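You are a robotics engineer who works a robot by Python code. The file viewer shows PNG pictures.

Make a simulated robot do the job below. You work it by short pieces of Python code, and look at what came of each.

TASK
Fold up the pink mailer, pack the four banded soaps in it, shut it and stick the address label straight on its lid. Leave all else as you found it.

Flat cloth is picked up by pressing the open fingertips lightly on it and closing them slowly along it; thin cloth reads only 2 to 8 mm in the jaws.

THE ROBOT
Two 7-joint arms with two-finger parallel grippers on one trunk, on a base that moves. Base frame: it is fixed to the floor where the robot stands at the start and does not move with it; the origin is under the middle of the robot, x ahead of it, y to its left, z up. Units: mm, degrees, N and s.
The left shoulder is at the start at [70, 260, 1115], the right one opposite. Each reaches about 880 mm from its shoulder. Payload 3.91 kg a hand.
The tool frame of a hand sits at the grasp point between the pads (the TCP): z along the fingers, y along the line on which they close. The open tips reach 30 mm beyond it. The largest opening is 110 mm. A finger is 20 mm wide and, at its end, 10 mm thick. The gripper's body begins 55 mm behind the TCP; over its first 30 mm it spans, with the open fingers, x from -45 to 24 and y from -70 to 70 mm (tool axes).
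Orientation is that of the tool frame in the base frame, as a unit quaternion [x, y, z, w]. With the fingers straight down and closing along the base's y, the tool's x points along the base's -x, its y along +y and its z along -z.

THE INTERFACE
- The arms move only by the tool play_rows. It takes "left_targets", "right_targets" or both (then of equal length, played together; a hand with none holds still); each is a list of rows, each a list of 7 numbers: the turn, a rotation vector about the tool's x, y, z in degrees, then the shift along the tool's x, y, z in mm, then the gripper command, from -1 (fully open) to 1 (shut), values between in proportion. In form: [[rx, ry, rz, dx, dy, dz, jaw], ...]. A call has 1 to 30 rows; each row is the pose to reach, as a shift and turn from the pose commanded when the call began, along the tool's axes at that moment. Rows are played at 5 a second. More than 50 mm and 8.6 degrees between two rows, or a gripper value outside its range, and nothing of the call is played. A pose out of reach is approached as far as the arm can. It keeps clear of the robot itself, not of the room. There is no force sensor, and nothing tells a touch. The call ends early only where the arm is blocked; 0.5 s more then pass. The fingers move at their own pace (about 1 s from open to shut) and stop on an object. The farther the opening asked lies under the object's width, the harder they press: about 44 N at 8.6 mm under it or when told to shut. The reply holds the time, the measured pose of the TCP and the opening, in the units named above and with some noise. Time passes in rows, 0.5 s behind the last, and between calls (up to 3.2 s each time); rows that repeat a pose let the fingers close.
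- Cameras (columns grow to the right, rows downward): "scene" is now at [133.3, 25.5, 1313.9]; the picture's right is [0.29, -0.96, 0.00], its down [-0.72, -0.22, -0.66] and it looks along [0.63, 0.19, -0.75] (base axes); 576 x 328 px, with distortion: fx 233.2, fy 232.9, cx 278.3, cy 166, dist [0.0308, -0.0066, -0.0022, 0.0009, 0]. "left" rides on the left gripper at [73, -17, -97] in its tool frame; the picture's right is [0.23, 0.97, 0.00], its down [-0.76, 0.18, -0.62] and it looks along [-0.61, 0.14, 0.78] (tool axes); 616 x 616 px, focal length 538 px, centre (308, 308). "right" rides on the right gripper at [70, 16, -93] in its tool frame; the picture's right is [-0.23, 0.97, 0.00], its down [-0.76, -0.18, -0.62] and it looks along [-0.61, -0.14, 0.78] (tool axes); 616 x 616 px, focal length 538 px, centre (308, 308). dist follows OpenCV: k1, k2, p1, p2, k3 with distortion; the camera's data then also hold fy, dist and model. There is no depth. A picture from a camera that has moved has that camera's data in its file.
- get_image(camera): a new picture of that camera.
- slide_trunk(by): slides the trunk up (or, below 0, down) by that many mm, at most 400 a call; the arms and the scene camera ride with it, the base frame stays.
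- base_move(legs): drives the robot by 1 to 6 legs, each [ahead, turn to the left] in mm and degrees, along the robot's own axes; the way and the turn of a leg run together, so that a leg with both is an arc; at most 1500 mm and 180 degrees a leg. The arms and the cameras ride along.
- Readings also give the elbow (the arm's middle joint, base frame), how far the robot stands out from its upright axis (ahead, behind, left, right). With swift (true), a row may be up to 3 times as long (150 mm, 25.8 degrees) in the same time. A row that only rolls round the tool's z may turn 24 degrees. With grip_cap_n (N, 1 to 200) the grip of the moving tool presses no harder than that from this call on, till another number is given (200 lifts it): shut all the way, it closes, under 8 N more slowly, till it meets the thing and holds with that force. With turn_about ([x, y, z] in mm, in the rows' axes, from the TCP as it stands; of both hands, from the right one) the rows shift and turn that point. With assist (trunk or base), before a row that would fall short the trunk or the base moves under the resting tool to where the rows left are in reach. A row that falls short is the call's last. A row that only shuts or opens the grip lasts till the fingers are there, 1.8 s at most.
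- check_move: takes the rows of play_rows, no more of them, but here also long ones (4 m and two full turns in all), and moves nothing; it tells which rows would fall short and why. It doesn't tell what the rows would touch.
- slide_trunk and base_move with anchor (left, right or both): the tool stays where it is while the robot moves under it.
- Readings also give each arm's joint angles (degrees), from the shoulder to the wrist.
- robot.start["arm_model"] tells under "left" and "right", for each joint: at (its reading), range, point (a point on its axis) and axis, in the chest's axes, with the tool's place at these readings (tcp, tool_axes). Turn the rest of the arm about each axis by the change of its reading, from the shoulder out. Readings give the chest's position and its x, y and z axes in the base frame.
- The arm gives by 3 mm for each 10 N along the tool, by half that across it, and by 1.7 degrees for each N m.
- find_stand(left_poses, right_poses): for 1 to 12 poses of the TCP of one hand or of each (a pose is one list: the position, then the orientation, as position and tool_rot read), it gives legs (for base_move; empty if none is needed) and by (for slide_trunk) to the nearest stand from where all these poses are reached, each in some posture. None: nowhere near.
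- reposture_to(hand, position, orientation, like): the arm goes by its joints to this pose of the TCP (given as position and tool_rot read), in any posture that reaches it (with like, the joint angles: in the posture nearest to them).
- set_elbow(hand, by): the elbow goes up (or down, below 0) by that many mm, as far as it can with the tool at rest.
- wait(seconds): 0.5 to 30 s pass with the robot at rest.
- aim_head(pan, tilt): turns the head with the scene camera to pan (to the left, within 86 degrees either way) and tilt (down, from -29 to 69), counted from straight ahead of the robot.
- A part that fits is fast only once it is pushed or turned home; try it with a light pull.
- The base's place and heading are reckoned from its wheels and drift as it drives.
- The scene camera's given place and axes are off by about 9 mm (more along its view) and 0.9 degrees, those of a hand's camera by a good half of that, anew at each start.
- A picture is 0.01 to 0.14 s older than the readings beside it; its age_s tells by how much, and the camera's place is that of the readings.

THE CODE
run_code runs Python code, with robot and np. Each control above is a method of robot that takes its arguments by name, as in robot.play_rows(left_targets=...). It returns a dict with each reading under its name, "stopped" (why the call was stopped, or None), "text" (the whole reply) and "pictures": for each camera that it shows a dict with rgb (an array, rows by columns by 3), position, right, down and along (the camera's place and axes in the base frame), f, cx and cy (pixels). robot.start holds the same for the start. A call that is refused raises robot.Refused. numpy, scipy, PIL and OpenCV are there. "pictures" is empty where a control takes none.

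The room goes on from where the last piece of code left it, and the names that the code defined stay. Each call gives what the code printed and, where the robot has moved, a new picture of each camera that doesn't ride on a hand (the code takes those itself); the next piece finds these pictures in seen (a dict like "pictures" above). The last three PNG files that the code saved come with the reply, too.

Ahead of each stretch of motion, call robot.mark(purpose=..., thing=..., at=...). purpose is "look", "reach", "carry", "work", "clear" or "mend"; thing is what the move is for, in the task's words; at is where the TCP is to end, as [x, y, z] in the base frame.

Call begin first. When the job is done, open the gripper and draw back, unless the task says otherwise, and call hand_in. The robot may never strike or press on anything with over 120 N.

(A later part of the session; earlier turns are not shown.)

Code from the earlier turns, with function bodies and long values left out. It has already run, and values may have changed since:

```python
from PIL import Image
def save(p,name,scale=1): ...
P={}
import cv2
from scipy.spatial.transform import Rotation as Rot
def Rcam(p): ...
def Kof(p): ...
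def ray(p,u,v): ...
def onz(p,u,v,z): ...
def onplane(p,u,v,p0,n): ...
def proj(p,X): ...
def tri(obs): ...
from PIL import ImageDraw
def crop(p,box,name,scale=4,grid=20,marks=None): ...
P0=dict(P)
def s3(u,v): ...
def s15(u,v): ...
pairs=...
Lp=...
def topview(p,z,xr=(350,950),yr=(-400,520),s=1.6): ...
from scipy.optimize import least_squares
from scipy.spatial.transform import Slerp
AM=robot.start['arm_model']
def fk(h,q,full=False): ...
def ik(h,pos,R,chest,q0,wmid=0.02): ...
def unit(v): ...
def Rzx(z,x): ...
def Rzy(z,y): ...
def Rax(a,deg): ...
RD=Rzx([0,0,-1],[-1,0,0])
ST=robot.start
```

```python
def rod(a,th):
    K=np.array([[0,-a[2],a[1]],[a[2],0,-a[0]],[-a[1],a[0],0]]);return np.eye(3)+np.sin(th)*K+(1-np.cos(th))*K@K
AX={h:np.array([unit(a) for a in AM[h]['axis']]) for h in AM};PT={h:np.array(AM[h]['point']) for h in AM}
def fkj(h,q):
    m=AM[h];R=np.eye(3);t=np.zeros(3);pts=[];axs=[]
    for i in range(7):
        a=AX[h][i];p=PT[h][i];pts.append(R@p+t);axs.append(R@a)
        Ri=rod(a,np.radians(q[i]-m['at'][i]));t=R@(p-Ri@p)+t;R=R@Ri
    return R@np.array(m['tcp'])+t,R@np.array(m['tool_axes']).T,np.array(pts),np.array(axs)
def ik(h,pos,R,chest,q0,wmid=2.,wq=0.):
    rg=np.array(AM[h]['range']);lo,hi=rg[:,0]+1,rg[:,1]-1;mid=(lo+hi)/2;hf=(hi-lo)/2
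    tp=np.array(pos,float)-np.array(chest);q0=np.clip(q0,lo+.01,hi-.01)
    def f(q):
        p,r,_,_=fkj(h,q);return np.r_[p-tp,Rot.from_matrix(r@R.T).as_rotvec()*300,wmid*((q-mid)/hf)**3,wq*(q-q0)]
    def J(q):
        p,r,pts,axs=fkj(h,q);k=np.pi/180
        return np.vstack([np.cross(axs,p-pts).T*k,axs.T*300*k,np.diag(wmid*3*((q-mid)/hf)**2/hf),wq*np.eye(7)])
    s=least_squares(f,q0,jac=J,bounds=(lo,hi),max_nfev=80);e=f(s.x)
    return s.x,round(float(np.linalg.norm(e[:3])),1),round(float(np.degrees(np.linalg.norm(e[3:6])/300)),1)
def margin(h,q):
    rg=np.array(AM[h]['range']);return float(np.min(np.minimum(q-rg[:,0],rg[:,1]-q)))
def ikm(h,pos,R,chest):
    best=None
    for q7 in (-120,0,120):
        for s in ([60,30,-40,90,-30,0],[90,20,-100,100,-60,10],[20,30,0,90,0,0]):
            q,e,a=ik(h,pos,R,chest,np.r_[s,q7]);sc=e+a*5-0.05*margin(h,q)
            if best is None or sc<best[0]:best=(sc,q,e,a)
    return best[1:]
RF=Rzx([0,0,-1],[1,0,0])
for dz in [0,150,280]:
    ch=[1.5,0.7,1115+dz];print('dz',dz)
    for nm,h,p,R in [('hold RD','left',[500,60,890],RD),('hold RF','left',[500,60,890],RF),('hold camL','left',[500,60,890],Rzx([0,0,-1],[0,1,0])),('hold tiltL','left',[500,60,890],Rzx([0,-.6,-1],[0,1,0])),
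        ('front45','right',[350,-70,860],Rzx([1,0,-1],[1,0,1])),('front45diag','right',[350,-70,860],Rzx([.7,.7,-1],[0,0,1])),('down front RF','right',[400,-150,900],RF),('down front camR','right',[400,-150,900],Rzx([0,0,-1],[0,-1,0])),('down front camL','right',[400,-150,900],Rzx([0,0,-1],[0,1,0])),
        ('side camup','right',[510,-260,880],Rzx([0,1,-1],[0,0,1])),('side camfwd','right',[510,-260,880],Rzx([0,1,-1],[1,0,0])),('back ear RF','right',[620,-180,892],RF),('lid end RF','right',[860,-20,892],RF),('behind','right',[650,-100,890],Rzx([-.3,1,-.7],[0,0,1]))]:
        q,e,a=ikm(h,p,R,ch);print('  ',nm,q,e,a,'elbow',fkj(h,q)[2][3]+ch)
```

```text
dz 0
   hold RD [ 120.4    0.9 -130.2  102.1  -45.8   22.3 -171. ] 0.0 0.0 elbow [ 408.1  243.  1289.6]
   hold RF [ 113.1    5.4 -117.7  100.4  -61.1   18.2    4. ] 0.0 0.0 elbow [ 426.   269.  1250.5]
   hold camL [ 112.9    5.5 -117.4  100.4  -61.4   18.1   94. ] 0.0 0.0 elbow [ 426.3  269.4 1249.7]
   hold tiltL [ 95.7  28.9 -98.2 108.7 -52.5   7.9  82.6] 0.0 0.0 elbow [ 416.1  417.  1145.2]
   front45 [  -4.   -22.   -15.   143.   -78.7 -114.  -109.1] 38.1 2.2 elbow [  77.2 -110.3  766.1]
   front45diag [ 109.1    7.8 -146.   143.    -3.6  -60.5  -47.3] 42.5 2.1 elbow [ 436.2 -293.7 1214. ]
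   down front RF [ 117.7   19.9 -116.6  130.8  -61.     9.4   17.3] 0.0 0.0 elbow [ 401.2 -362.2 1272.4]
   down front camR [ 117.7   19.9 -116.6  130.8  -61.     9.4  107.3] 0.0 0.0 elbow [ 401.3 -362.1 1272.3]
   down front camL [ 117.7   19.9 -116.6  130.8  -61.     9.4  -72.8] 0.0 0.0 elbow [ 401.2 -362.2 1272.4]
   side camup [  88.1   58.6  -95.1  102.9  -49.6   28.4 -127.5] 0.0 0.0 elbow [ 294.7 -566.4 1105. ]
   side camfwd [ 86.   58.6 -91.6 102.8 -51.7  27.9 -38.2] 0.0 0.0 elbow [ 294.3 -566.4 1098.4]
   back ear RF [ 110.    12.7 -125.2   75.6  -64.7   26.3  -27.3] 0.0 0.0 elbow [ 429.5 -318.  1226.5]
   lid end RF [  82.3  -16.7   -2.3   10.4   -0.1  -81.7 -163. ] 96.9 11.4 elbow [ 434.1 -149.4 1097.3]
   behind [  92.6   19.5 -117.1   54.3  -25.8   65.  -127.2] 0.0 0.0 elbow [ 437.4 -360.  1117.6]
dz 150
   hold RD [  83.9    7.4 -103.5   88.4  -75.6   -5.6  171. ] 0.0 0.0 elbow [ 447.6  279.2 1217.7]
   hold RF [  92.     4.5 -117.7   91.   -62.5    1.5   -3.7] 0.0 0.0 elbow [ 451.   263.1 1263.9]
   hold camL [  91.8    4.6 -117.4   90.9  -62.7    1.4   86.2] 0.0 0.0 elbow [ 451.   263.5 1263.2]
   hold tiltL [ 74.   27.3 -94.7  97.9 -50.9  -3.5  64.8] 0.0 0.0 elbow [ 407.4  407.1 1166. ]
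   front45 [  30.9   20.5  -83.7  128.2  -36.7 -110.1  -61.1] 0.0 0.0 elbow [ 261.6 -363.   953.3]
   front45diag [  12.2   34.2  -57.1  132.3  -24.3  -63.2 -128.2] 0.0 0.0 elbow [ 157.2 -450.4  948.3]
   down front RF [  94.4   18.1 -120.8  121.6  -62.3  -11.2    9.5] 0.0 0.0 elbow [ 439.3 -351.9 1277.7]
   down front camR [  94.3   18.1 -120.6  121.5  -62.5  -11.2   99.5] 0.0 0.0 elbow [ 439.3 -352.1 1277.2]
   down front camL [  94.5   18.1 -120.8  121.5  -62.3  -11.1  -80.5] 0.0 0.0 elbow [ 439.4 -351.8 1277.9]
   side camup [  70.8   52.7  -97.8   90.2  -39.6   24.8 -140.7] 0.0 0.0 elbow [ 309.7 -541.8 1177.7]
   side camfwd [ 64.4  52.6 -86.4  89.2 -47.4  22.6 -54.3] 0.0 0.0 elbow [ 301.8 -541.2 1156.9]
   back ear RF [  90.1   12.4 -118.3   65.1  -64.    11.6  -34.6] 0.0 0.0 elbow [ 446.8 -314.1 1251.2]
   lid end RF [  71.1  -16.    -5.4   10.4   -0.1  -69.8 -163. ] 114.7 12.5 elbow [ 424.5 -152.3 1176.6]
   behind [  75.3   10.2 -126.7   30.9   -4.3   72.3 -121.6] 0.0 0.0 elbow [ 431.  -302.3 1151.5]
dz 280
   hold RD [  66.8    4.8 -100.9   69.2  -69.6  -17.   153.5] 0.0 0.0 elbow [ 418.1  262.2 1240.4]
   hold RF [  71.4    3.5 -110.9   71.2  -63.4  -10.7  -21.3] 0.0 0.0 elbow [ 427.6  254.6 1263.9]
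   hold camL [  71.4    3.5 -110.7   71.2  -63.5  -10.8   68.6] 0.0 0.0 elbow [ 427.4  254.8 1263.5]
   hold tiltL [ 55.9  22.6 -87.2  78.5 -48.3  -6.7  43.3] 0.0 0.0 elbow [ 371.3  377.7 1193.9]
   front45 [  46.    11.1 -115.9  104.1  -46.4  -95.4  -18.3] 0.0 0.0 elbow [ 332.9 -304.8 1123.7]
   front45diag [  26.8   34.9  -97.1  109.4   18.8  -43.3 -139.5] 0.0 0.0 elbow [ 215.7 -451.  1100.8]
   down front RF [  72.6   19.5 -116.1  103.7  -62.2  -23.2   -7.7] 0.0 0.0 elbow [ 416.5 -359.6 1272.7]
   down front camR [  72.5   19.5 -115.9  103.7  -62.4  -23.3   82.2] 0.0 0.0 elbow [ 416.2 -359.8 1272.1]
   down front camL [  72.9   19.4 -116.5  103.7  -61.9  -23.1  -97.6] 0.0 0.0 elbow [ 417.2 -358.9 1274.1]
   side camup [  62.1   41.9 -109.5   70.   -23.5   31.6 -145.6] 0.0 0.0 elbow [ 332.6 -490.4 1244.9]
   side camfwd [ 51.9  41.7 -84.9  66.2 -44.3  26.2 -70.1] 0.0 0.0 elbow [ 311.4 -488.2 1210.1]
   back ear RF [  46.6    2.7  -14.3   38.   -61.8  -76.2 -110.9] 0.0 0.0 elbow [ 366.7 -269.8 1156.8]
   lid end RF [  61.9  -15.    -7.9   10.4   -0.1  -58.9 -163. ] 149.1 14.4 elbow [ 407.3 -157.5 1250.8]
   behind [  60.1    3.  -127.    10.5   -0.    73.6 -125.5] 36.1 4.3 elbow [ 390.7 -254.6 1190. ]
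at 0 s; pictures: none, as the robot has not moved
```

```python
from scipy.interpolate import PchipInterpolator
CMD={};LAST={}
def meas(r,h): return np.array(r[h+'_position'],float),Rot.from_quat(r[h+'_tool_rot']).as_matrix()
def sync(r,hs=('left','right')):
    for h in hs:
        p,R=meas(r,h);CMD[h]=(p,R,CMD[h][2] if h in CMD else -1.)
sync(ST);LAST=dict(ST)
def jaw(g): return float(np.clip(1-2*g/110.,-1,1))
def ang(Ra,Rb): return np.degrees(np.linalg.norm(Rot.from_matrix(Ra.T@Rb).as_rotvec()))
def path(start,ways,v=35.,w=7.5,n=None,ease=True):
    """smooth rows through waypoints (pos,R,jaw)"""
    W=[start]+list(ways)
    d=[max(np.linalg.norm(W[i+1][0]-W[i][0])/v,ang(W[i][1],W[i+1][1])/w,1e-3) for i in range(len(W)-1)]
    s=np.r_[0,np.cumsum(d)]
    pi=PchipInterpolator(s,np.array([x[0] for x in W]));sl=Slerp(s,Rot.from_matrix([x[1] for x in W]))
    if n is None: n=int(np.ceil(s[-1]*(1.12 if ease else 1)))+(1 if ease and s[-1]>1.5 else 0)
    n=max(n,1);t=np.arange(1,n+1)/n
    if ease and n>3:
        a=min(.5,1.6/n);vv=1/(1-a)
        t=np.where(t<a,vv*t*t/(2*a),np.where(t>1-a,1-vv*(1-t)**2/(2*a),vv*(t-a/2)))
    t=np.clip(t*s[-1],0,s[-1])
    return [(pi(x),sl(x).as_matrix(),float(np.interp(x,s,[y[2] for y in W]))) for x in t]
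def rows(h,ps):
    p0,R0,_=CMD[h]
    return [[*map(float,np.degrees(Rot.from_matrix(R0.T@R).as_rotvec())),*map(float,R0.T@(p-p0)),float(np.clip(j,-1,1))] for p,R,j in ps]
def pad(L,R):
    if L and R:
        n=max(len(L),len(R));L=L+[L[-1]]*(n-len(L));R=R+[R[-1]]*(n-len(R))
    return L,R
def status(r):
    for h in('left','right'):
        p,R=meas(r,h);print(h,'at',p,'err',p-CMD[h][0],'aerr %.1f'%ang(R,CMD[h][1]),'gap',r[h+'_finger_gap'],'q',np.array(r[h+'_joint angles']).round(0))
    print('chest',r['chest position'],'t',r['time'],'stopped',r['stopped'])
def play(L=None,R=None,quiet=False,**kw):
    global LAST
    L,R=pad(L,R);n=len(L or R);k=int(np.ceil(n/30));m=int(np.ceil(n/k))
    for i in range(0,n,m):
        a={}
        if L:a['left_targets']=rows('left',L[i:i+m])
        if R:a['right_targets']=rows('right',R[i:i+m])
        r=robot.play_rows(**a,**kw);LAST=r
        if L:CMD['left']=L[i:i+m][-1]
        if R:CMD['right']=R[i:i+m][-1]
        if r['stopped']:
            print('STOPPED',r['text']);break
    if not quiet:status(r)
    return r
def check(L=None,R=None):
    L,R=pad(L,R);n=len(L or R);idx=np.unique(np.linspace(0,n-1,min(n,30)).round().astype(int));a={}
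    if L:a['left_targets']=rows('left',[L[i] for i in idx])
    if R:a['right_targets']=rows('right',[R[i] for i in idx])
    r=robot.check_move(**a);t=r['text'];print(t.split('time:')[0] if t.split('time:')[0].strip() else t);return r
def snap(*cs):
    for c in cs or('scene','left','right'): P[c]=robot.get_image(camera=c)['pictures'][c]
    return dict(P)
BOX={'o':np.array([499.2,8.4,862.]),'yaw':4.8}
def RB(): return Rax([0,0,1],BOX['yaw'])
def B(u,v,w): return BOX['o']+RB()@np.array([u,v,w],float)
def Bd(u,v,w): return RB()@np.array([u,v,w],float)
def toB(X): return RB().T@(np.array(X)-BOX['o'])
def tip(T,R,j,off=(0,0,30)): return (np.array(T,float)-R@np.array(off,float),R,j)
def sd(a): return np.sin(np.radians(a))
def cd(a): return np.cos(np.radians(a))
robot.mark(purpose='reach',thing='pink mailer',at=[500,65,960])
r=robot.slide_trunk(by=150);LAST=r;sync(r);print(r['text'])
Rh=Rzx([0,0,-1],[cd(160),sd(160),0])
Rfw=Rzx(Bd(sd(35),0,-cd(35)),Bd(1,0,0))
Lp_=path(CMD['left'],[tip(B(5,55,90),Rh,jaw(70))])
mid=(np.array([320,-70,1150.]),Rzx([.25,0,-1],[0,1,0]),0.)
Rp_=path(CMD['right'],[mid,tip(B(-175,-55,50),Rfw,1.)])
print(len(Lp_),len(Rp_))
c=check(path(CMD['left'],[Lp_[-1]],n=len(Rp_)),Rp_)
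```

```text
time: 2.5
left_position: [553.5, 260.5, 1170.8]
left_tool_rot: [0.0, 1.0, 0.0, -0.001]
left_finger_gap: 109.7
left_joint angles: [122.1, 28.9, -112.6, 91.3, -83.6, 27.7, 148.4]
left_elbow: [367.9, 418.9, 1440.7]
right_position: [317.7, 11.5, 1324.7]
right_tool_rot: [0.0, 1.0, 0.0, 0.0]
right_finger_gap: 110.1
right_joint angles: [139.5, 1.5, -79.3, 105.8, -83.4, 50.3, -157.6]
right_elbow: [311.7, -242.0, 1556.9]
trunk travel left (down, up): [-775.0, 165.0]
robot x, y, heading: [-2.8, -2.6, 0.0]
stands out: [607.0, 284.0, 497.0, 323.0]
chest position: [1.2, 0.5, 1264.7]
chest axes: [[1.0, 0.0, -0.0005], [0.0, 1.0, -0.0002], [0.0005, 0.0002, 1.0]]
head pan, tilt: [17.0, 48.5]
10 28
right hand would fall short: row 16, 17, 18, 19, 20, 21, 22, 23, 24, 25, 26, 27, 28 (row 16: joint 1, 4 at its end (1 is at the shoulder); short by 13.0 mm and 6.0 degrees; the last pose is in reach with the trunk moved by 50.0 mm; with assist the robot looks for a place from which the rows are in reach)
at 2 s; pictures: scene
```

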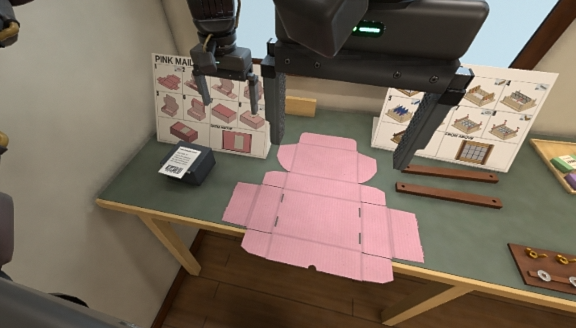

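```python
P1=snap()
save(P['scene'],'s.png',3);save(P['left'],'l.png',1.5);save(P['right'],'r.png',1.5)
def iktrack(h,ps,chest=None,q0=None,show=False):
    chest=LAST['chest position'] if chest is None else chest
    q=np.array(LAST[h+'_joint angles'] if q0 is None else q0,float);out=[]
    for p,R,j in ps:
        q,e,a=ik(h,p,R,chest,q,wmid=3.,wq=0.02);out.append((q,e,a,margin(h,q)))
        if show:print(p,q.round(0),e,a)
    return out
for dz in (0,60,120):
  for tau in (25,35):
    Rf=Rzx(Bd(sd(tau),0,-cd(tau)),Bd(1,0,0));ch=np.array(LAST['chest position'])+[0,0,dz]
    for T in (B(-175,-55,50),B(-150,-55,-25),B(-130,-55,40),B(-65,-55,40)):
        p,R,j=tip(T,Rf,1);q,e,a=ikm('right',p,R,ch);print(dz,tau,toB(T),q.round(0),e,a)
```

```text
0 25 [-175.  -55.   50.] [  99.  -22. -125.  143.  -83.  -33.   73.] 3.3 0.7
0 25 [-150.  -55.  -25.] [  16.   17.  -64.  130.   -2. -109. -117.] 0.0 0.0
0 25 [-130.  -55.   40.] [ 102.  -17. -129.  135.  -71.  -35.   55.] 0.0 0.0
0 25 [-65. -55.  40.] [ 101.   -5. -125.  124.  -67.  -31.   33.] 0.0 0.0
0 35 [-175.  -55.   50.] [ -14.  -19.  -18.  143.  -74. -114. -113.] 7.2 0.1
0 35 [-150.  -55.  -25.] [  20.   20.  -70.  130.  -26. -106.  -88.] 0.0 0.0
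0 35 [-130.  -55.   40.] [   1.   -1.  -35.  137.  -45. -114. -112.] 0.1 0.0
0 35 [-65. -55.  40.] [ 101.  -16. -133.  127.  -74.  -42.   51.] 0.0 0.0
60 25 [-175.  -55.   50.] [  18.   17.  -70.  134.   -1. -113. -113.] 0.0 0.0
60 25 [-150.  -55.  -25.] [  11.   17.  -60.  121.  -20.  -98. -104.] 0.0 0.0
60 25 [-130.  -55.   40.] [  91.  -15. -133.  127.  -74.  -42.   50.] 0.0 0.0
60 25 [-65. -55.  40.] [  90.   -4. -126.  117.  -68.  -39.   26.] 0.0 0.0
60 35 [-175.  -55.   50.] [  15.   18.  -67.  135.  -30. -111.  -88.] 0.0 0.0
60 35 [-150.  -55.  -25.] [ 28.  22. -82. 121. -34. -97. -68.] 0.0 0.0
60 35 [-130.  -55.   40.] [  21.   19.  -68.  129.  -21. -105.  -94.] 0.0 0.0
60 35 [-65. -55.  40.] [  21.   16.  -58.  121.  -19.  -98. -106.] 0.0 0.0
120 25 [-175.  -55.   50.] [  12.   19.  -65.  126.  -16. -102. -102.] 0.0 0.0
120 25 [-150.  -55.  -25.] [ 19.  20. -70. 111. -32. -88. -81.] 0.0 0.0
120 25 [-130.  -55.   40.] [  10.   15.  -55.  120.  -20.  -98. -109.] 0.0 0.0
120 25 [-65. -55.  40.] [  11.    8.  -42.  111.  -28.  -94. -114.] 0.0 0.0
120 35 [-175.  -55.   50.] [  24.   21.  -81.  126.  -35. -102.  -69.] 0.0 0.0
120 35 [-150.  -55.  -25.] [  40.   18. -102.  110.  -41.  -89.  -42.] 0.0 0.0
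120 35 [-130.  -55.   40.] [ 27.  21. -79. 120. -32. -96. -73.] 0.0 0.0
120 35 [-65. -55.  40.] [ 27.  19. -69. 112. -31. -89. -83.] 0.0 0.0
at 2 s; pictures: s.png, l.png, r.png
```

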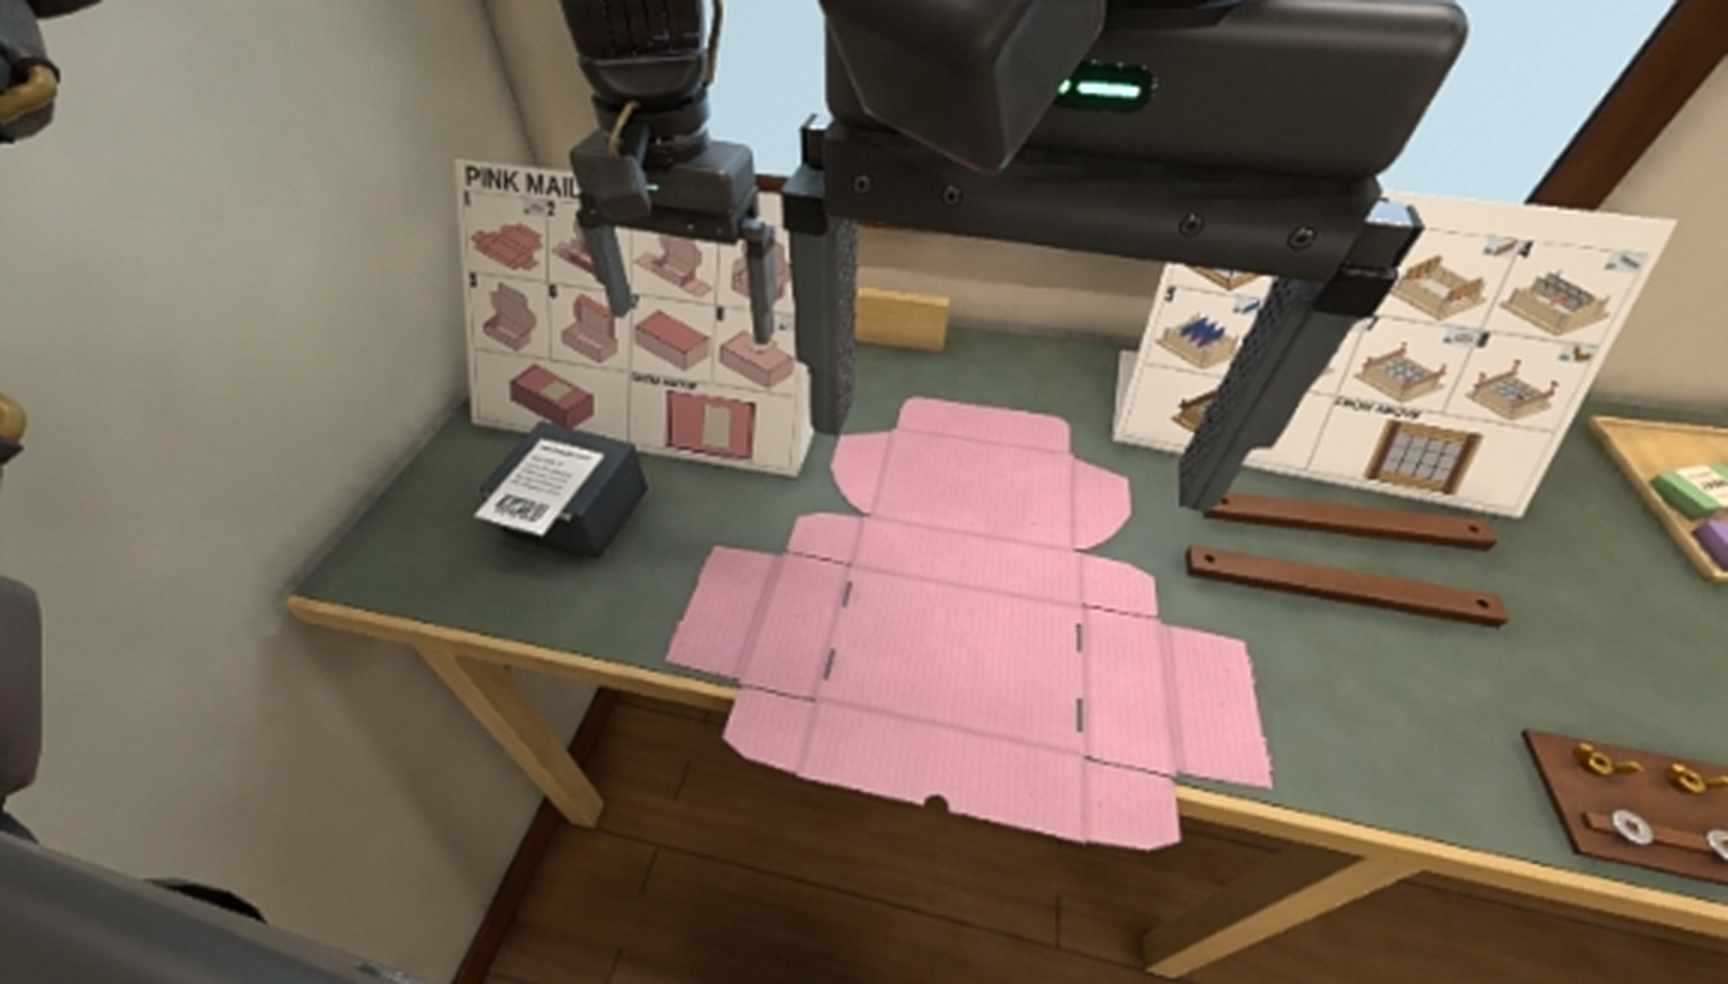

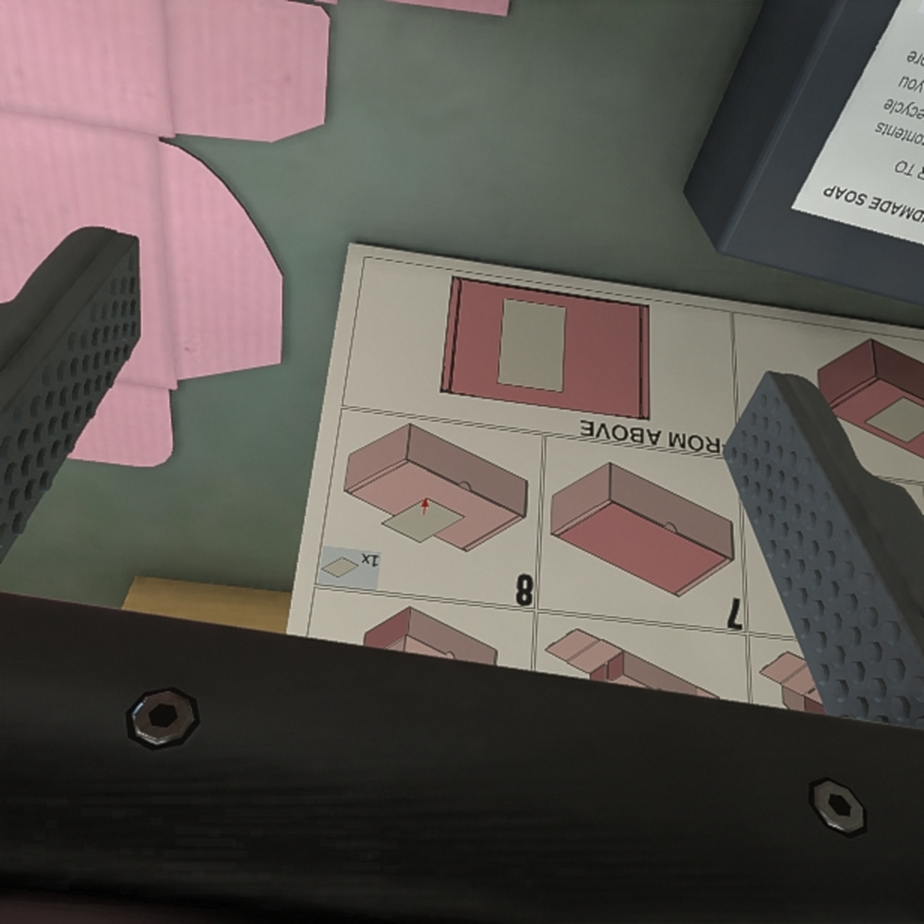

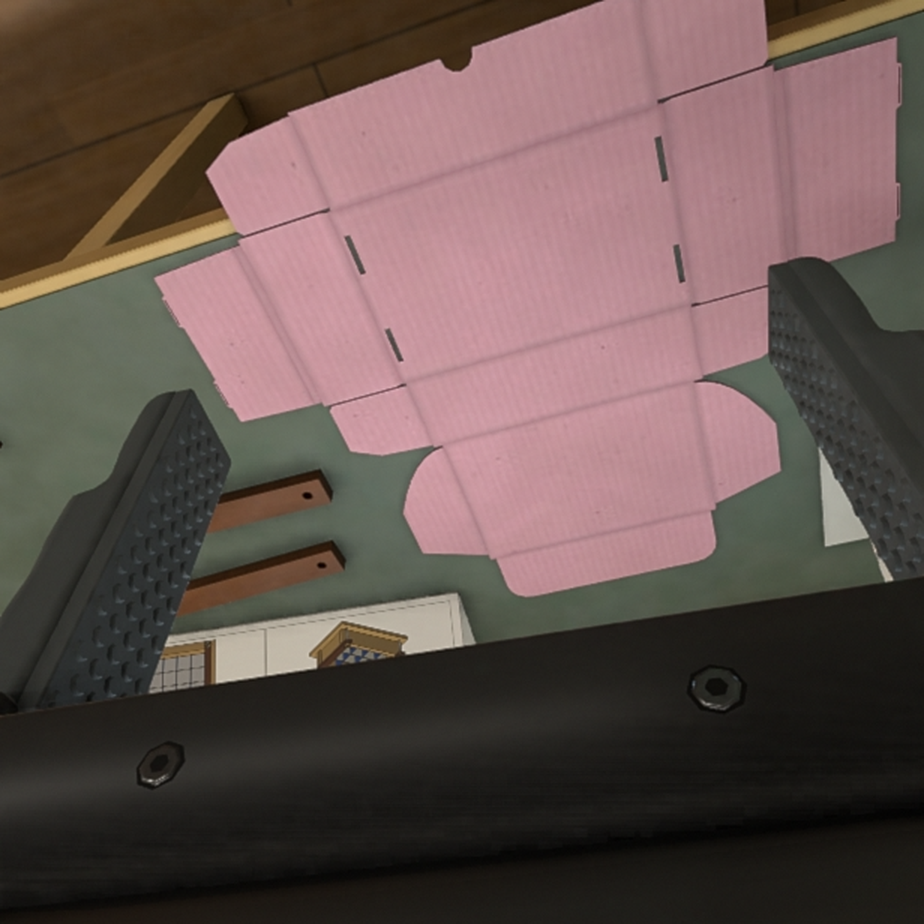

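```python
pp={'baseFR':((296,308),(329,210)),'baseFL':((712,181),(659,102)),'baseBR':((394,503),(406,385)),'baseBL':((744,416),(692,305)),'earFR':((140,264),(206,173)),'innerFR':((82,385),(155,278)),'slot':((329,359),(355,255))}
for k,(a,b) in pp.items(): print(k,tri([(P0['right'],*s15(*a)),(P1['right'],*s15(*b))]))
for k,(a,b) in {'dust2':((222,542),(282,363)),'dust1':((220,441),(283,275)),'ear':((266,256),(325,123)),'inner':((527,113),(508,15)),'sheet':((306,406),(350,243))}.items(): print(k,tri([(P0['left'],*s15(*a)),(P1['left'],*s15(*b))]))
for k,(a,b) in {'dust2':((779,470),(282,363)),'inner':((895,241),(508,15)),'lidc':((716,502),(177,381)),'notch':((696,381),(161,138))}.items(): print(k,tri([(P1['right'],*s15(*a)),(P1['left'],*s15(*b))]))
q0=[100,0,-120,125,-65,-20,20]
for dz in (0,60):
 for tau in (20,28):
  for sig in (0,15,30):
   for v in (-55,-90):
    Rf=Rzx(Bd(np.tan(np.radians(tau)),np.tan(np.radians(sig)),-1),Bd(1,0,0));ch=np.array(LAST['chest position'])+[0,0,dz]
    o=iktrack('right',[tip(T,Rf,1) for T in (B(-170,v,20),B(-160,v,-25),B(-130,v,30),B(-65,v,40))],ch,q0)
    print(dz,tau,sig,v,[(e,round(m)) for q,e,a,m in o],o[1][0].round(0))
```

```text
baseFR (array([ 436.4, -114.7,  854.7]), [0.6, 0.6])
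baseFL (array([422.9, 122.9, 838.2]), [1.2, 1.2])
baseBR (array([ 594.3, -102.6,  851. ]), [0.9, 0.9])
baseBL (array([577. , 134.6, 847. ]), [1.0, 1.0])
earFR (array([ 392.4, -190. ,  852.4]), [0.5, 0.5])
innerFR (array([ 455.7, -259.6,  855.4]), [0.8, 0.8])
slot (array([ 474.1, -108. ,  852.3]), [0.9, 0.9])
dust2 (array([747.9, 197. , 863.5]), [0.1, 0.1])
dust1 (array([693.2, 192.7, 861.3]), [0.5, 0.5])
ear (array([607.4, 205.3, 865.9]), [0.2, 0.2])
inner (array([542.8, 277.8, 869.3]), [0.4, 0.4])
sheet (array([663.5, 225.4, 868.2]), [0.1, 0.1])
dust2 (array([745.9, 197.4, 866.4]), [0.1, 0.1])
inner (array([544. , 276.6, 869.7]), [2.1, 2.1])
lidc (array([766.5, 140.4, 872.9]), [1.1, 1.1])
notch (array([630.2, 130.3, 872.7]), [0.5, 0.5])
0 20 0 -55 [(0.1, 5), (0.1, 8), (0.1, 12), (0.0, 19)] [  90.  -15. -132.  129.  -72.  -39.   50.]
0 20 0 -90 [(0.1, 3), (0.1, 11), (0.1, 9), (0.0, 19)] [  90.  -10. -135.  133.  -71.  -43.   49.]
0 20 15 -55 [(0.1, 3), (0.1, 11), (0.1, 8), (0.0, 19)] [  82.    6. -125.  133.  -62.  -54.   28.]
0 20 15 -90 [(0.5, 1), (0.1, 8), (0.1, 6), (0.0, 16)] [  81.   15. -124.  136.  -59.  -55.   18.]
0 20 30 -55 [(0.1, 4), (0.0, 11), (0.1, 8), (0.0, 19)] [ 55.  35. -95. 133. -46. -51. -24.]
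0 20 30 -90 [(0.1, 2), (0.0, 10), (0.1, 7), (0.0, 18)] [ 52.  42. -92. 134. -44. -47. -31.]
0 28 0 -55 [(9.5, 1), (3.3, 1), (0.1, 2), (0.0, 15)] [  87.  -22. -137.  130.  -83.  -45.   67.]
0 28 0 -90 [(7.4, 1), (0.8, 1), (0.2, 5), (0.0, 15)] [  87.  -22. -143.  135.  -83.  -49.   73.]
0 28 15 -55 [(3.4, 1), (0.3, 8), (0.1, 5), (0.0, 15)] [  86.  -12. -139.  135.  -72.  -64.   60.]
0 28 15 -90 [(11.9, 1), (0.3, 6), (0.1, 3), (0.0, 13)] [  86.   -4. -141.  137.  -66.  -68.   50.]
0 28 30 -55 [(0.1, 1), (0.0, 10), (0.1, 6), (0.0, 15)] [ 45.  37. -90. 134. -38. -61. -37.]
0 28 30 -90 [(1.1, 1), (0.0, 9), (0.1, 4), (0.0, 14)] [ 48.  44. -95. 135. -27. -57. -46.]
60 20 0 -55 [(0.1, 7), (0.1, 11), (0.1, 14), (0.0, 18)] [  79.  -10. -133.  119.  -73.  -45.   39.]
60 20 0 -90 [(0.1, 11), (0.1, 13), (0.1, 15), (0.0, 19)] [  79.   -5. -134.  123.  -71.  -49.   37.]
60 20 15 -55 [(0.1, 12), (0.0, 20), (0.1, 16), (0.0, 25)] [  65.   17. -114.  124.  -59.  -58.    1.]
60 20 15 -90 [(0.1, 9), (0.0, 18), (0.1, 14), (0.0, 23)] [  61.   26. -109.  126.  -55.  -59.  -11.]
60 20 30 -55 [(0.0, 12), (0.0, 21), (0.0, 17), (0.0, 26)] [ 38.  37. -84. 123. -36. -49. -48.]
60 20 30 -90 [(0.0, 11), (0.0, 20), (0.0, 15), (0.0, 25)] [ 36.  43. -82. 124. -35. -45. -52.]
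60 28 0 -55 [(6.0, 1), (0.2, 3), (0.1, 5), (0.0, 14)] [  77.  -20. -141.  120.  -81.  -51.   59.]
60 28 0 -90 [(3.5, 1), (0.2, 2), (0.1, 8), (0.0, 16)] [  78.  -17. -145.  124.  -80.  -55.   61.]
60 28 15 -55 [(0.4, 5), (0.1, 19), (0.1, 14), (0.0, 22)] [  64.   12. -120.  125.  -63.  -70.   12.]
60 28 15 -90 [(0.5, 3), (0.1, 17), (0.1, 12), (0.0, 20)] [  55.   28. -109.  127.  -44.  -71.  -23.]
60 28 30 -55 [(0.0, 11), (0.0, 19), (0.0, 14), (0.0, 23)] [ 26.  38. -79. 125. -19. -56. -69.]
60 28 30 -90 [(0.0, 10), (0.0, 18), (0.0, 13), (0.0, 21)] [ 25.  44. -78. 126. -19. -52. -70.]
at 2 s; pictures: none, as the robot has not moved
```

```python
def tn(a): return np.tan(np.radians(a))
Rfw=Rzx(Bd(tn(24),tn(20),-1),Bd(1,0,0))
mid=(np.array([385,-110,1130.]),Rzx([.1,.15,-1],[0.35,1,0]),0.)
Rp_=path(CMD['right'],[mid,tip(B(-165,-55,30),Rfw,1.)])
Lp_=path(CMD['left'],[tip(B(5,55,55),Rh,jaw(70))],n=len(Rp_))
print(len(Rp_))
c=check(Lp_,Rp_)
```

```text
29
right hand would fall short: row 25, 26 (row 25: joint 3, 4 at its end (1 is at the shoulder); short by 11.0 mm and 4.0 degrees; another posture of the arm reaches the last pose; with assist the robot looks for a place from which the rows are in reach)
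at 2 s; pictures: scene
```

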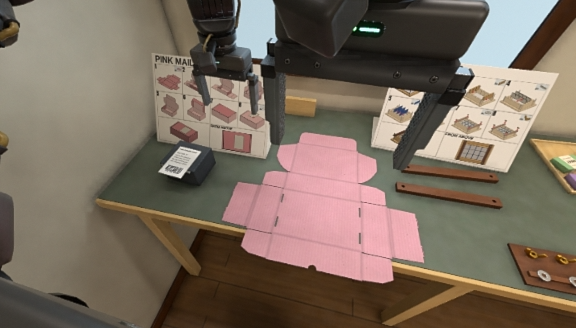

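```python
def go(L=None,R=None,**kw):
    r=check(L,R)
    if 'fall short' in r['text'] or 'would' in r['text'].split('time:')[0].replace('would be',''):
        print('NOT PLAYED');return None
    return play(L,R,**kw)
Rpre=Rzx(Bd(tn(13),tn(18),-1),Bd(1,0,0))
mid=(np.array([395,-110,1130.]),Rzx([0,.12,-1],[0.3,1,0]),0.)
Rp_=path(CMD['right'],[mid,tip(B(-160,-55,40),Rpre,1.)])
Lp_=path(CMD['left'],[tip(B(5,55,55),Rh,jaw(70))],n=len(Rp_))
c=check(Lp_,Rp_)
print(c.keys())
```

```text
every row is in reach
dict_keys(['stopped', 'text', 'every row is in reach', 'pictures'])
at 2 s; pictures: scene
```

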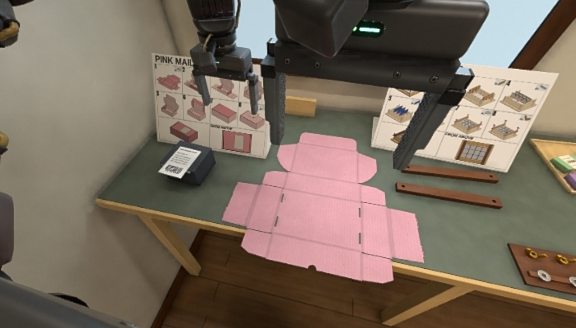

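```python
def go(L=None,R=None,**kw):
    r=check(L,R)
    if 'every row is in reach' not in r['text']:
        print('NOT PLAYED');return None
    return play(L,R,**kw)
robot.mark(purpose='reach',thing='pink mailer front wall',at=Rp_[-1][0].tolist())
play(Lp_,Rp_)
P2=snap();save(P['scene'],'s.png',3);save(P['left'],'l.png',1.5);save(P['right'],'r.png',1.5)
```

```text
left at [500.2  63.3 947.6] err [ 0.6 -0.3  0.6] aerr 0.2 gap 69.9 q [ 101.    5. -118.   96.  -62.    8.  160.]
right at [337.4 -67.8 929. ] err [-1.3  1.6 -0.9] aerr 0.3 gap 0.0 q [  91.   13. -116.  139.  -60.  -37.   25.]
chest [-0.7, 0.6, 1261.3] t 8.7 stopped None
at 9 s; pictures: scene, s.png, l.png, r.png
```

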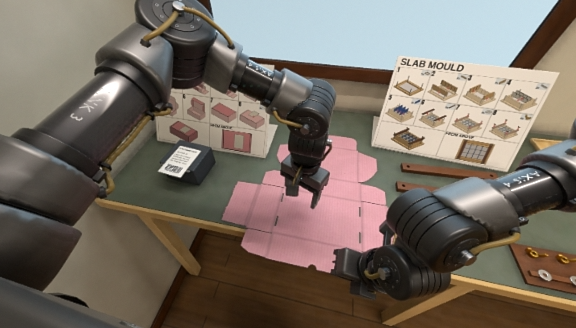

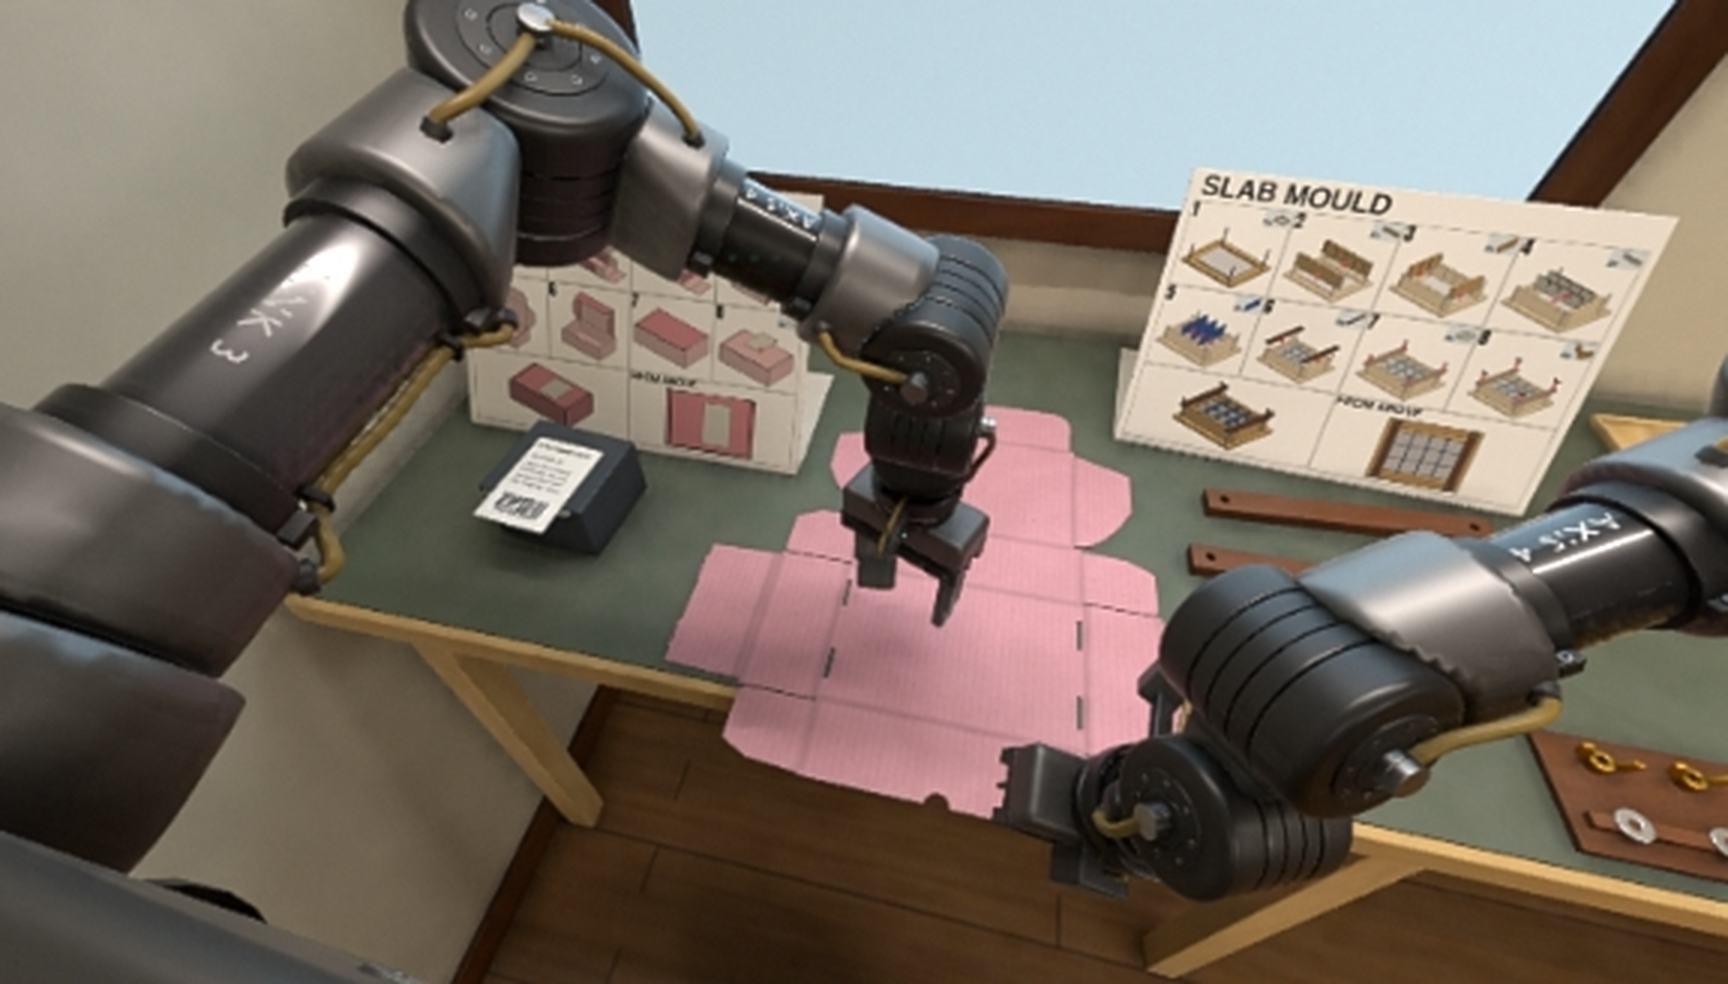

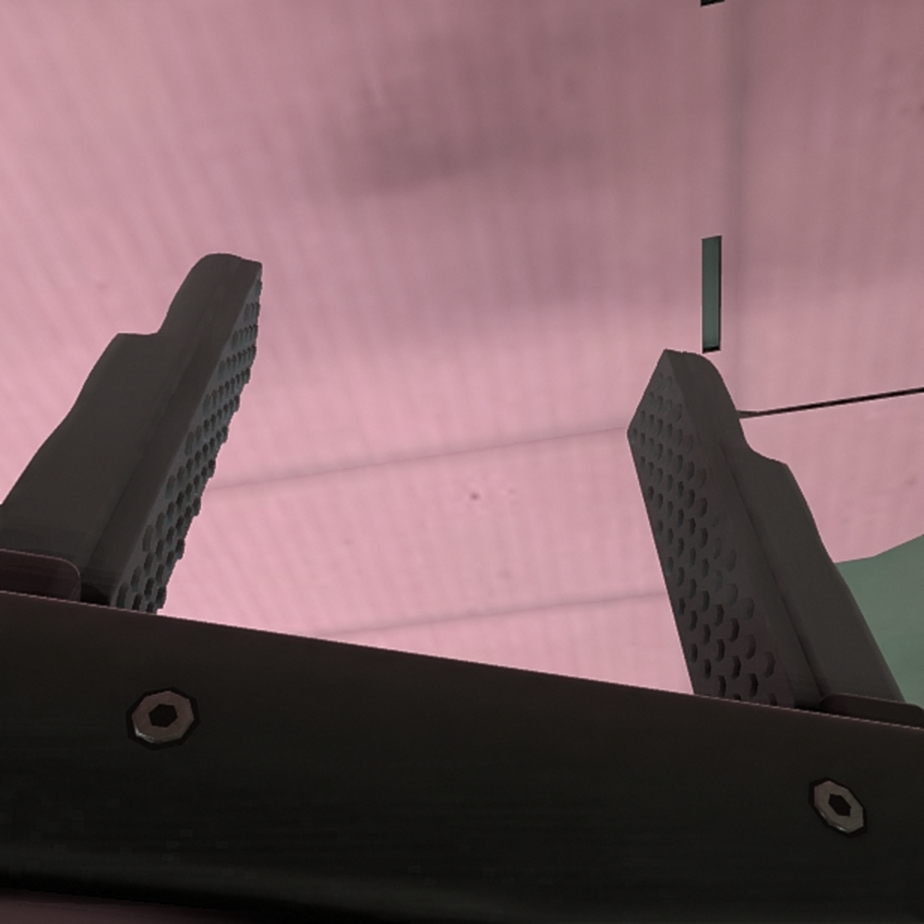

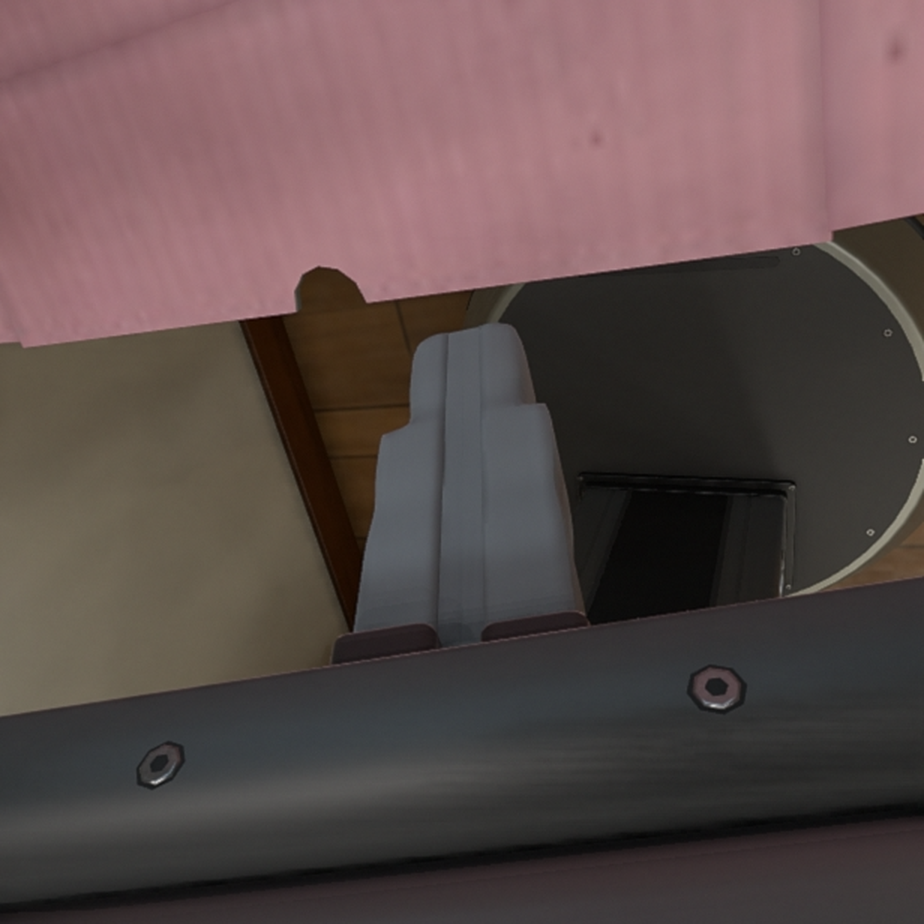

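```python
P2['r']=LAST
# observations: (picture, cam, name, u, v) in raw pixels
OBS=[]
def add(p,cam,d,f=s15):
    for k,a in d.items(): OBS.append((p,cam,k,*f(*a)))
add(P0['right'],'right',{'baseFR':(296,308),'baseFL':(712,181),'baseBR':(394,503),'baseBL':(744,416),'earFR':(140,264),'earFL':(856,28),'innerFR':(82,385),'sFR':(329,359),'sBR':(379,459),'sFL':(713,248),'sBL':(730,369),'notch':(454,143),'wallFR':(240,194),'wallFL':(694,41),'dot1':(633,463),'dot2':(336,219),'dot3':(248,256)})
add(P1['right'],'right',{'baseFR':(329,210),'baseFL':(659,102),'baseBR':(406,385),'baseBL':(692,305),'earFR':(206,173),'innerFR':(155,278),'sFR':(355,255),'sBR':(394,345),'sFL':(661,159),'sBL':(679,263),'notch':(456,71),'wallFR':(288,113),'dustL2':(779,470),'innerBL':(895,241),'dot1':(603,347),'dot3':(294,165),'dustR1':(403,513),'dustR2':(422,553),'innerBR':(242,421),'innerFL':(896,38)})
add(P2['right'],'right',{'notch':(322,266),'wallFR':(833,241),'wallFL':(22,347),'dot2':(596,138),'dot3':(896,50)})
add(P0['left'],'left',{'dustL2':(222,542),'dustL1':(220,441),'earBL2':(266,256),'earBL3':(192,280),'innerBL':(527,113),'baseBL':(18,56)})
add(P1['left'],'left',{'dustL2':(282,363),'dustL1':(283,275),'earBL2':(325,123),'earBL3':(271,142),'innerBL':(508,15)})
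add(P2['left'],'left',{'sBL':(711,294),'dot1':(474,496),'earBL3':(874,556)})
add(P0['scene'],'scene',{'sFR':(1131,627),'sBR':(1126,541),'sFL':(827,571),'sBL':(849,496),'baseFR':(1141,674),'baseFL':(811,609),'baseBR':(1130,508),'baseBL':(853,464),'notch':(959,716),'earFR':(1266,769),'earFL':(698,652),'innerBL':(693,447),'innerFL':(632,568),'innerFR':(1376,708),'innerBR':(1327,545)},s3)
add(P1['scene'],'scene',{'sFR':(1080,713),'sBR':(1079,637),'sFL':(829,663),'sBL':(847,593),'notch':(936,795),'earFR':(1181,842),'earFL':(723,736),'innerBL':(714,546),'innerFL':(666,660),'innerFR':(1273,787),'innerBR':(1245,641),'dustR1':(1131,518),'dustR2':(1129,479)},s3)
# finger pad corners, in the tool frame
def toolpt(r,h,x): p,R=meas(r,h);return p+R@np.array(x,float)
FIX=[(P0['left'],'left',toolpt(ST,'left',(10,54.85,30)),*s15(770,373)),(P0['left'],'left',toolpt(ST,'left',(-10,54.85,30)),*s15(723,453)),(P0['left'],'left',toolpt(ST,'left',(10,-54.85,30)),*s15(139,237)),
(P0['right'],'right',toolpt(ST,'right',(10,-55,30)),*s15(190,390)),(P0['right'],'right',toolpt(ST,'right',(-10,-55,30)),*s15(231,462)),(P0['right'],'right',toolpt(ST,'right',(10,55,30)),*s15(769,265))]
for p,c,X,u,v in FIX: print(c,proj(p,X)[0],round(u,1),round(v,1))
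def corr(p,d):
    R=Rcam(p);q=dict(p);q['position']=np.array(p['position'])+R@d[:3];R2=R@Rot.from_rotvec(np.radians(d[3:])).as_matrix()
    q['right'],q['down'],q['along']=R2.T;return q
def BA(zprior=None,usefix=0.):
    names=sorted({o[2] for o in OBS});X0=[]
    for n in names:
        o=[o for o in OBS if o[2]==n][0];X0.append(onz(o[0],o[3],o[4],862)[:2])
    ci={'left':0,'right':1,'scene':2}
    def f(x):
        D=x[:18].reshape(3,6);z=x[18];X=x[19:].reshape(-1,2);res=[]
        for p,c,n,u,v in OBS:
            res+=list((proj(corr(p,D[ci[c]]),[*X[names.index(n)],z])[0]-[u,v])/(0.6 if c=='scene' else 1.2))
        for p,c,Y,u,v in FIX: res+=list((proj(corr(p,D[ci[c]]),Y)[0]-[u,v])*usefix)
        res+=list((D/np.array([[3,3,3,.35,.35,.35]]*2+[[5,5,7,.6,.6,.6]])).ravel())
        if zprior: res.append((z-zprior)/.5)
        return np.array(res)
    s=least_squares(f,np.r_[np.zeros(18),862,np.ravel(X0)],loss='soft_l1')
    D=s.x[:18].reshape(3,6);return {c:D[i] for c,i in ci.items()},s.x[18],dict(zip(names,s.x[19:].reshape(-1,2))),np.sqrt(np.mean(s.fun**2))
for uf in (0,.3):
    DC,z0,PTS,rms=BA(usefix=uf);print({k:np.round(v,2).tolist() for k,v in DC.items()},z0,rms)
print(PTS)
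```

```text
left [513.9 235.6] 513.2 248.5
left [482.8 292.7] 481.8 301.8
left [100.6 147.2] 92.5 157.8
right [ 97.1 241. ] 126.5 259.8
right [129.4 299.4] 153.8 307.8
right [525.8 150. ] 512.5 176.5
{'left': [-0.76, -1.55, 1.14, -0.1, -0.04, 0.08], 'right': [1.79, -2.43, -19.74, -0.12, -0.9, 0.0], 'scene': [11.32, 0.58, -0.24, 0.1, -0.06, 0.09]} 862.3137790435661 0.6684362856331907
{'left': [0.77, -3.26, 2.01, -0.09, 0.01, 0.02], 'right': [0.42, -2.76, -17.88, 0.0, -0.62, -0.09], 'scene': [12.12, 1.34, 1.42, 0.05, -0.27, -0.02]} 861.0072354910674 0.6903503345996981
{'baseBL': array([561.5, 131.2]), 'baseBR': array([ 581.5, -106.6]), 'baseFL': array([405.5, 118.5]), 'baseFR': array([ 424.3, -118.9]), 'dot1': array([582.6,  59. ]), 'dot2': array([379.1, -78.3]), 'dot3': array([ 387.8, -132.3]), 'dustL1': array([690.1, 194. ]), 'dustL2': array([746.3, 197.7]), 'dustR1': array([ 717.9, -148.5]), 'dustR2': array([ 775.1, -144.8]), 'earBL2': array([607. , 205.8]), 'earBL3': array([621.7, 181.8]), 'earFL': array([348.4, 185.8]), 'earFR': array([ 378.7, -194.6]), 'innerBL': array([542.8, 279.1]), 'innerBR': array([ 585.1, -256.2]), 'innerFL': array([401.3, 267.6]), 'innerFR': array([ 444.4, -267.4]), 'notch': array([356.1,  -6. ]), 'sBL': array([523.9, 124. ]), 'sBR': array([ 542.5, -105.1]), 'sFL': array([443.1, 117.3]), 'sFR': array([ 461.7, -111.6]), 'wallFL': array([336.4, 112.3]), 'wallFR': array([ 354.9, -123.9])}
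at 9 s; pictures: none, as the robot has not moved
```

```python
def cp(p,c): return corr(p,DC[c])
BOX={'o':np.array([493.2,6.05,861.5]),'yaw':4.6}
for k,v in PTS.items(): print(k,toB([*v,861.5])[:2],end='; ')
print()
Rfw=Rzx(Bd(tn(24),tn(20),-1),Bd(1,0,0));OC=(10,0,30)
Rp_=path(CMD['right'],[tip(B(-158,-55,-2),Rzx(Bd(tn(18),tn(20),-1),Bd(1,0,0)),1.,OC),tip(B(-150,-55,-30),Rfw,1.,OC),tip(B(-137,-55,-36),Rfw,1.,OC)],v=14)
hp=B(8,55,0)
Lp_=path(CMD['left'],[tip(B(8,55,8),Rh,jaw(70))],v=14)
Lp_+=path(Lp_[-1],[tip(B(8,55,-3.5),Rh,jaw(70))],v=2.5,ease=False)
robot.mark(purpose='reach',thing='pink mailer base and front wall',at=Rp_[-1][0].tolist())
go(Lp_,Rp_)
```

```text
baseBL [ 78.1 119.3]; baseBR [  79.  -119.4]; baseFL [-78.5 119.1]; baseFR [ -78.7 -119.1]; dot1 [93.4 45.6]; dot2 [-120.5  -74.9]; dot3 [-116.2 -129.5]; dustL1 [211.4 171.6]; dustL2 [267.6 170.8]; dustR1 [ 211.6 -172.1]; dustR2 [ 268.9 -173. ]; earBL2 [129.4 190. ]; earBL3 [142.2 164.9]; earFL [-129.9  190.7]; earFR [-130.2 -190.8]; innerBL [ 71.3 268.2]; innerBR [  70.6 -268.8]; innerFL [-70.7 268.1]; innerFR [ -70.6 -268.7]; notch [-137.6   -1.1]; sBL [ 40.1 115.1]; sBR [  40.2 -114.8]; sFL [-41.  114.9]; sFR [ -40.9 -114.8]; wallFL [-147.8  118.5]; wallFR [-148.3 -118.4]; 
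every row is in reach
left at [497.   61.3 892.1] err [ 0.2 -0.2  4.1] aerr 0.1 gap 69.8 q [  94.    4. -122.   92.  -59.    4.  158.]
right at [339.  -71.4 848.6] err [-2.  -1.9  0.7] aerr 0.2 gap 0.0 q [  72.   18. -118.  131.  -54.  -61.    6.]
chest [-0.2, 1.1, 1264.3] t 11.0 stopped None
at 11 s; pictures: scene
```

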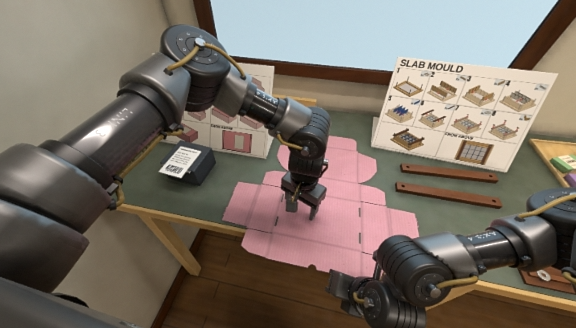

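```python
BOX['o'][2]=862.
def fwC(th):
    if th<=66: return (-78.5-69.5*cd(th)+11.4,69.5*sd(th)-25.6)
    r=41.5+(th-66)/49*6
    return (-78.5-r*cd(th),r*sd(th))
ways=[tip(B(fwC(t)[0],-55,fwC(t)[1]),Rfw,1.,OC) for t in (0,10,20,35,50,66,80,95,105,116)]
Rp_=path(CMD['right'],ways,v=9)
Rp_+=path(Rp_[-1],[tip(B(-112,-55,45),Rfw,1.,OC)],v=14)
robot.mark(purpose='work',thing='pink mailer front wall',at=ways[-1][0].tolist())
go(None,Rp_)
P3=snap();save(P['scene'],'s.png',3);save(P['left'],'l.png',1.5);save(P['right'],'r.png',1.5)
```

```text
every row is in reach
left at [497.3  61.3 892.1] err [ 0.5 -0.2  4.1] aerr 0.2 gap 69.9 q [  94.    4. -122.   92.  -59.    3.  158.]
right at [363.2 -67.6 931.2] err [-2.7 -0.1  1.8] aerr 0.1 gap 0.0 q [  89.   12. -117.  139.  -64.  -50.   29.]
chest [-1.3, -0.4, 1265.3] t 16.2 stopped None
at 16 s; pictures: scene, s.png, l.png, r.png
```

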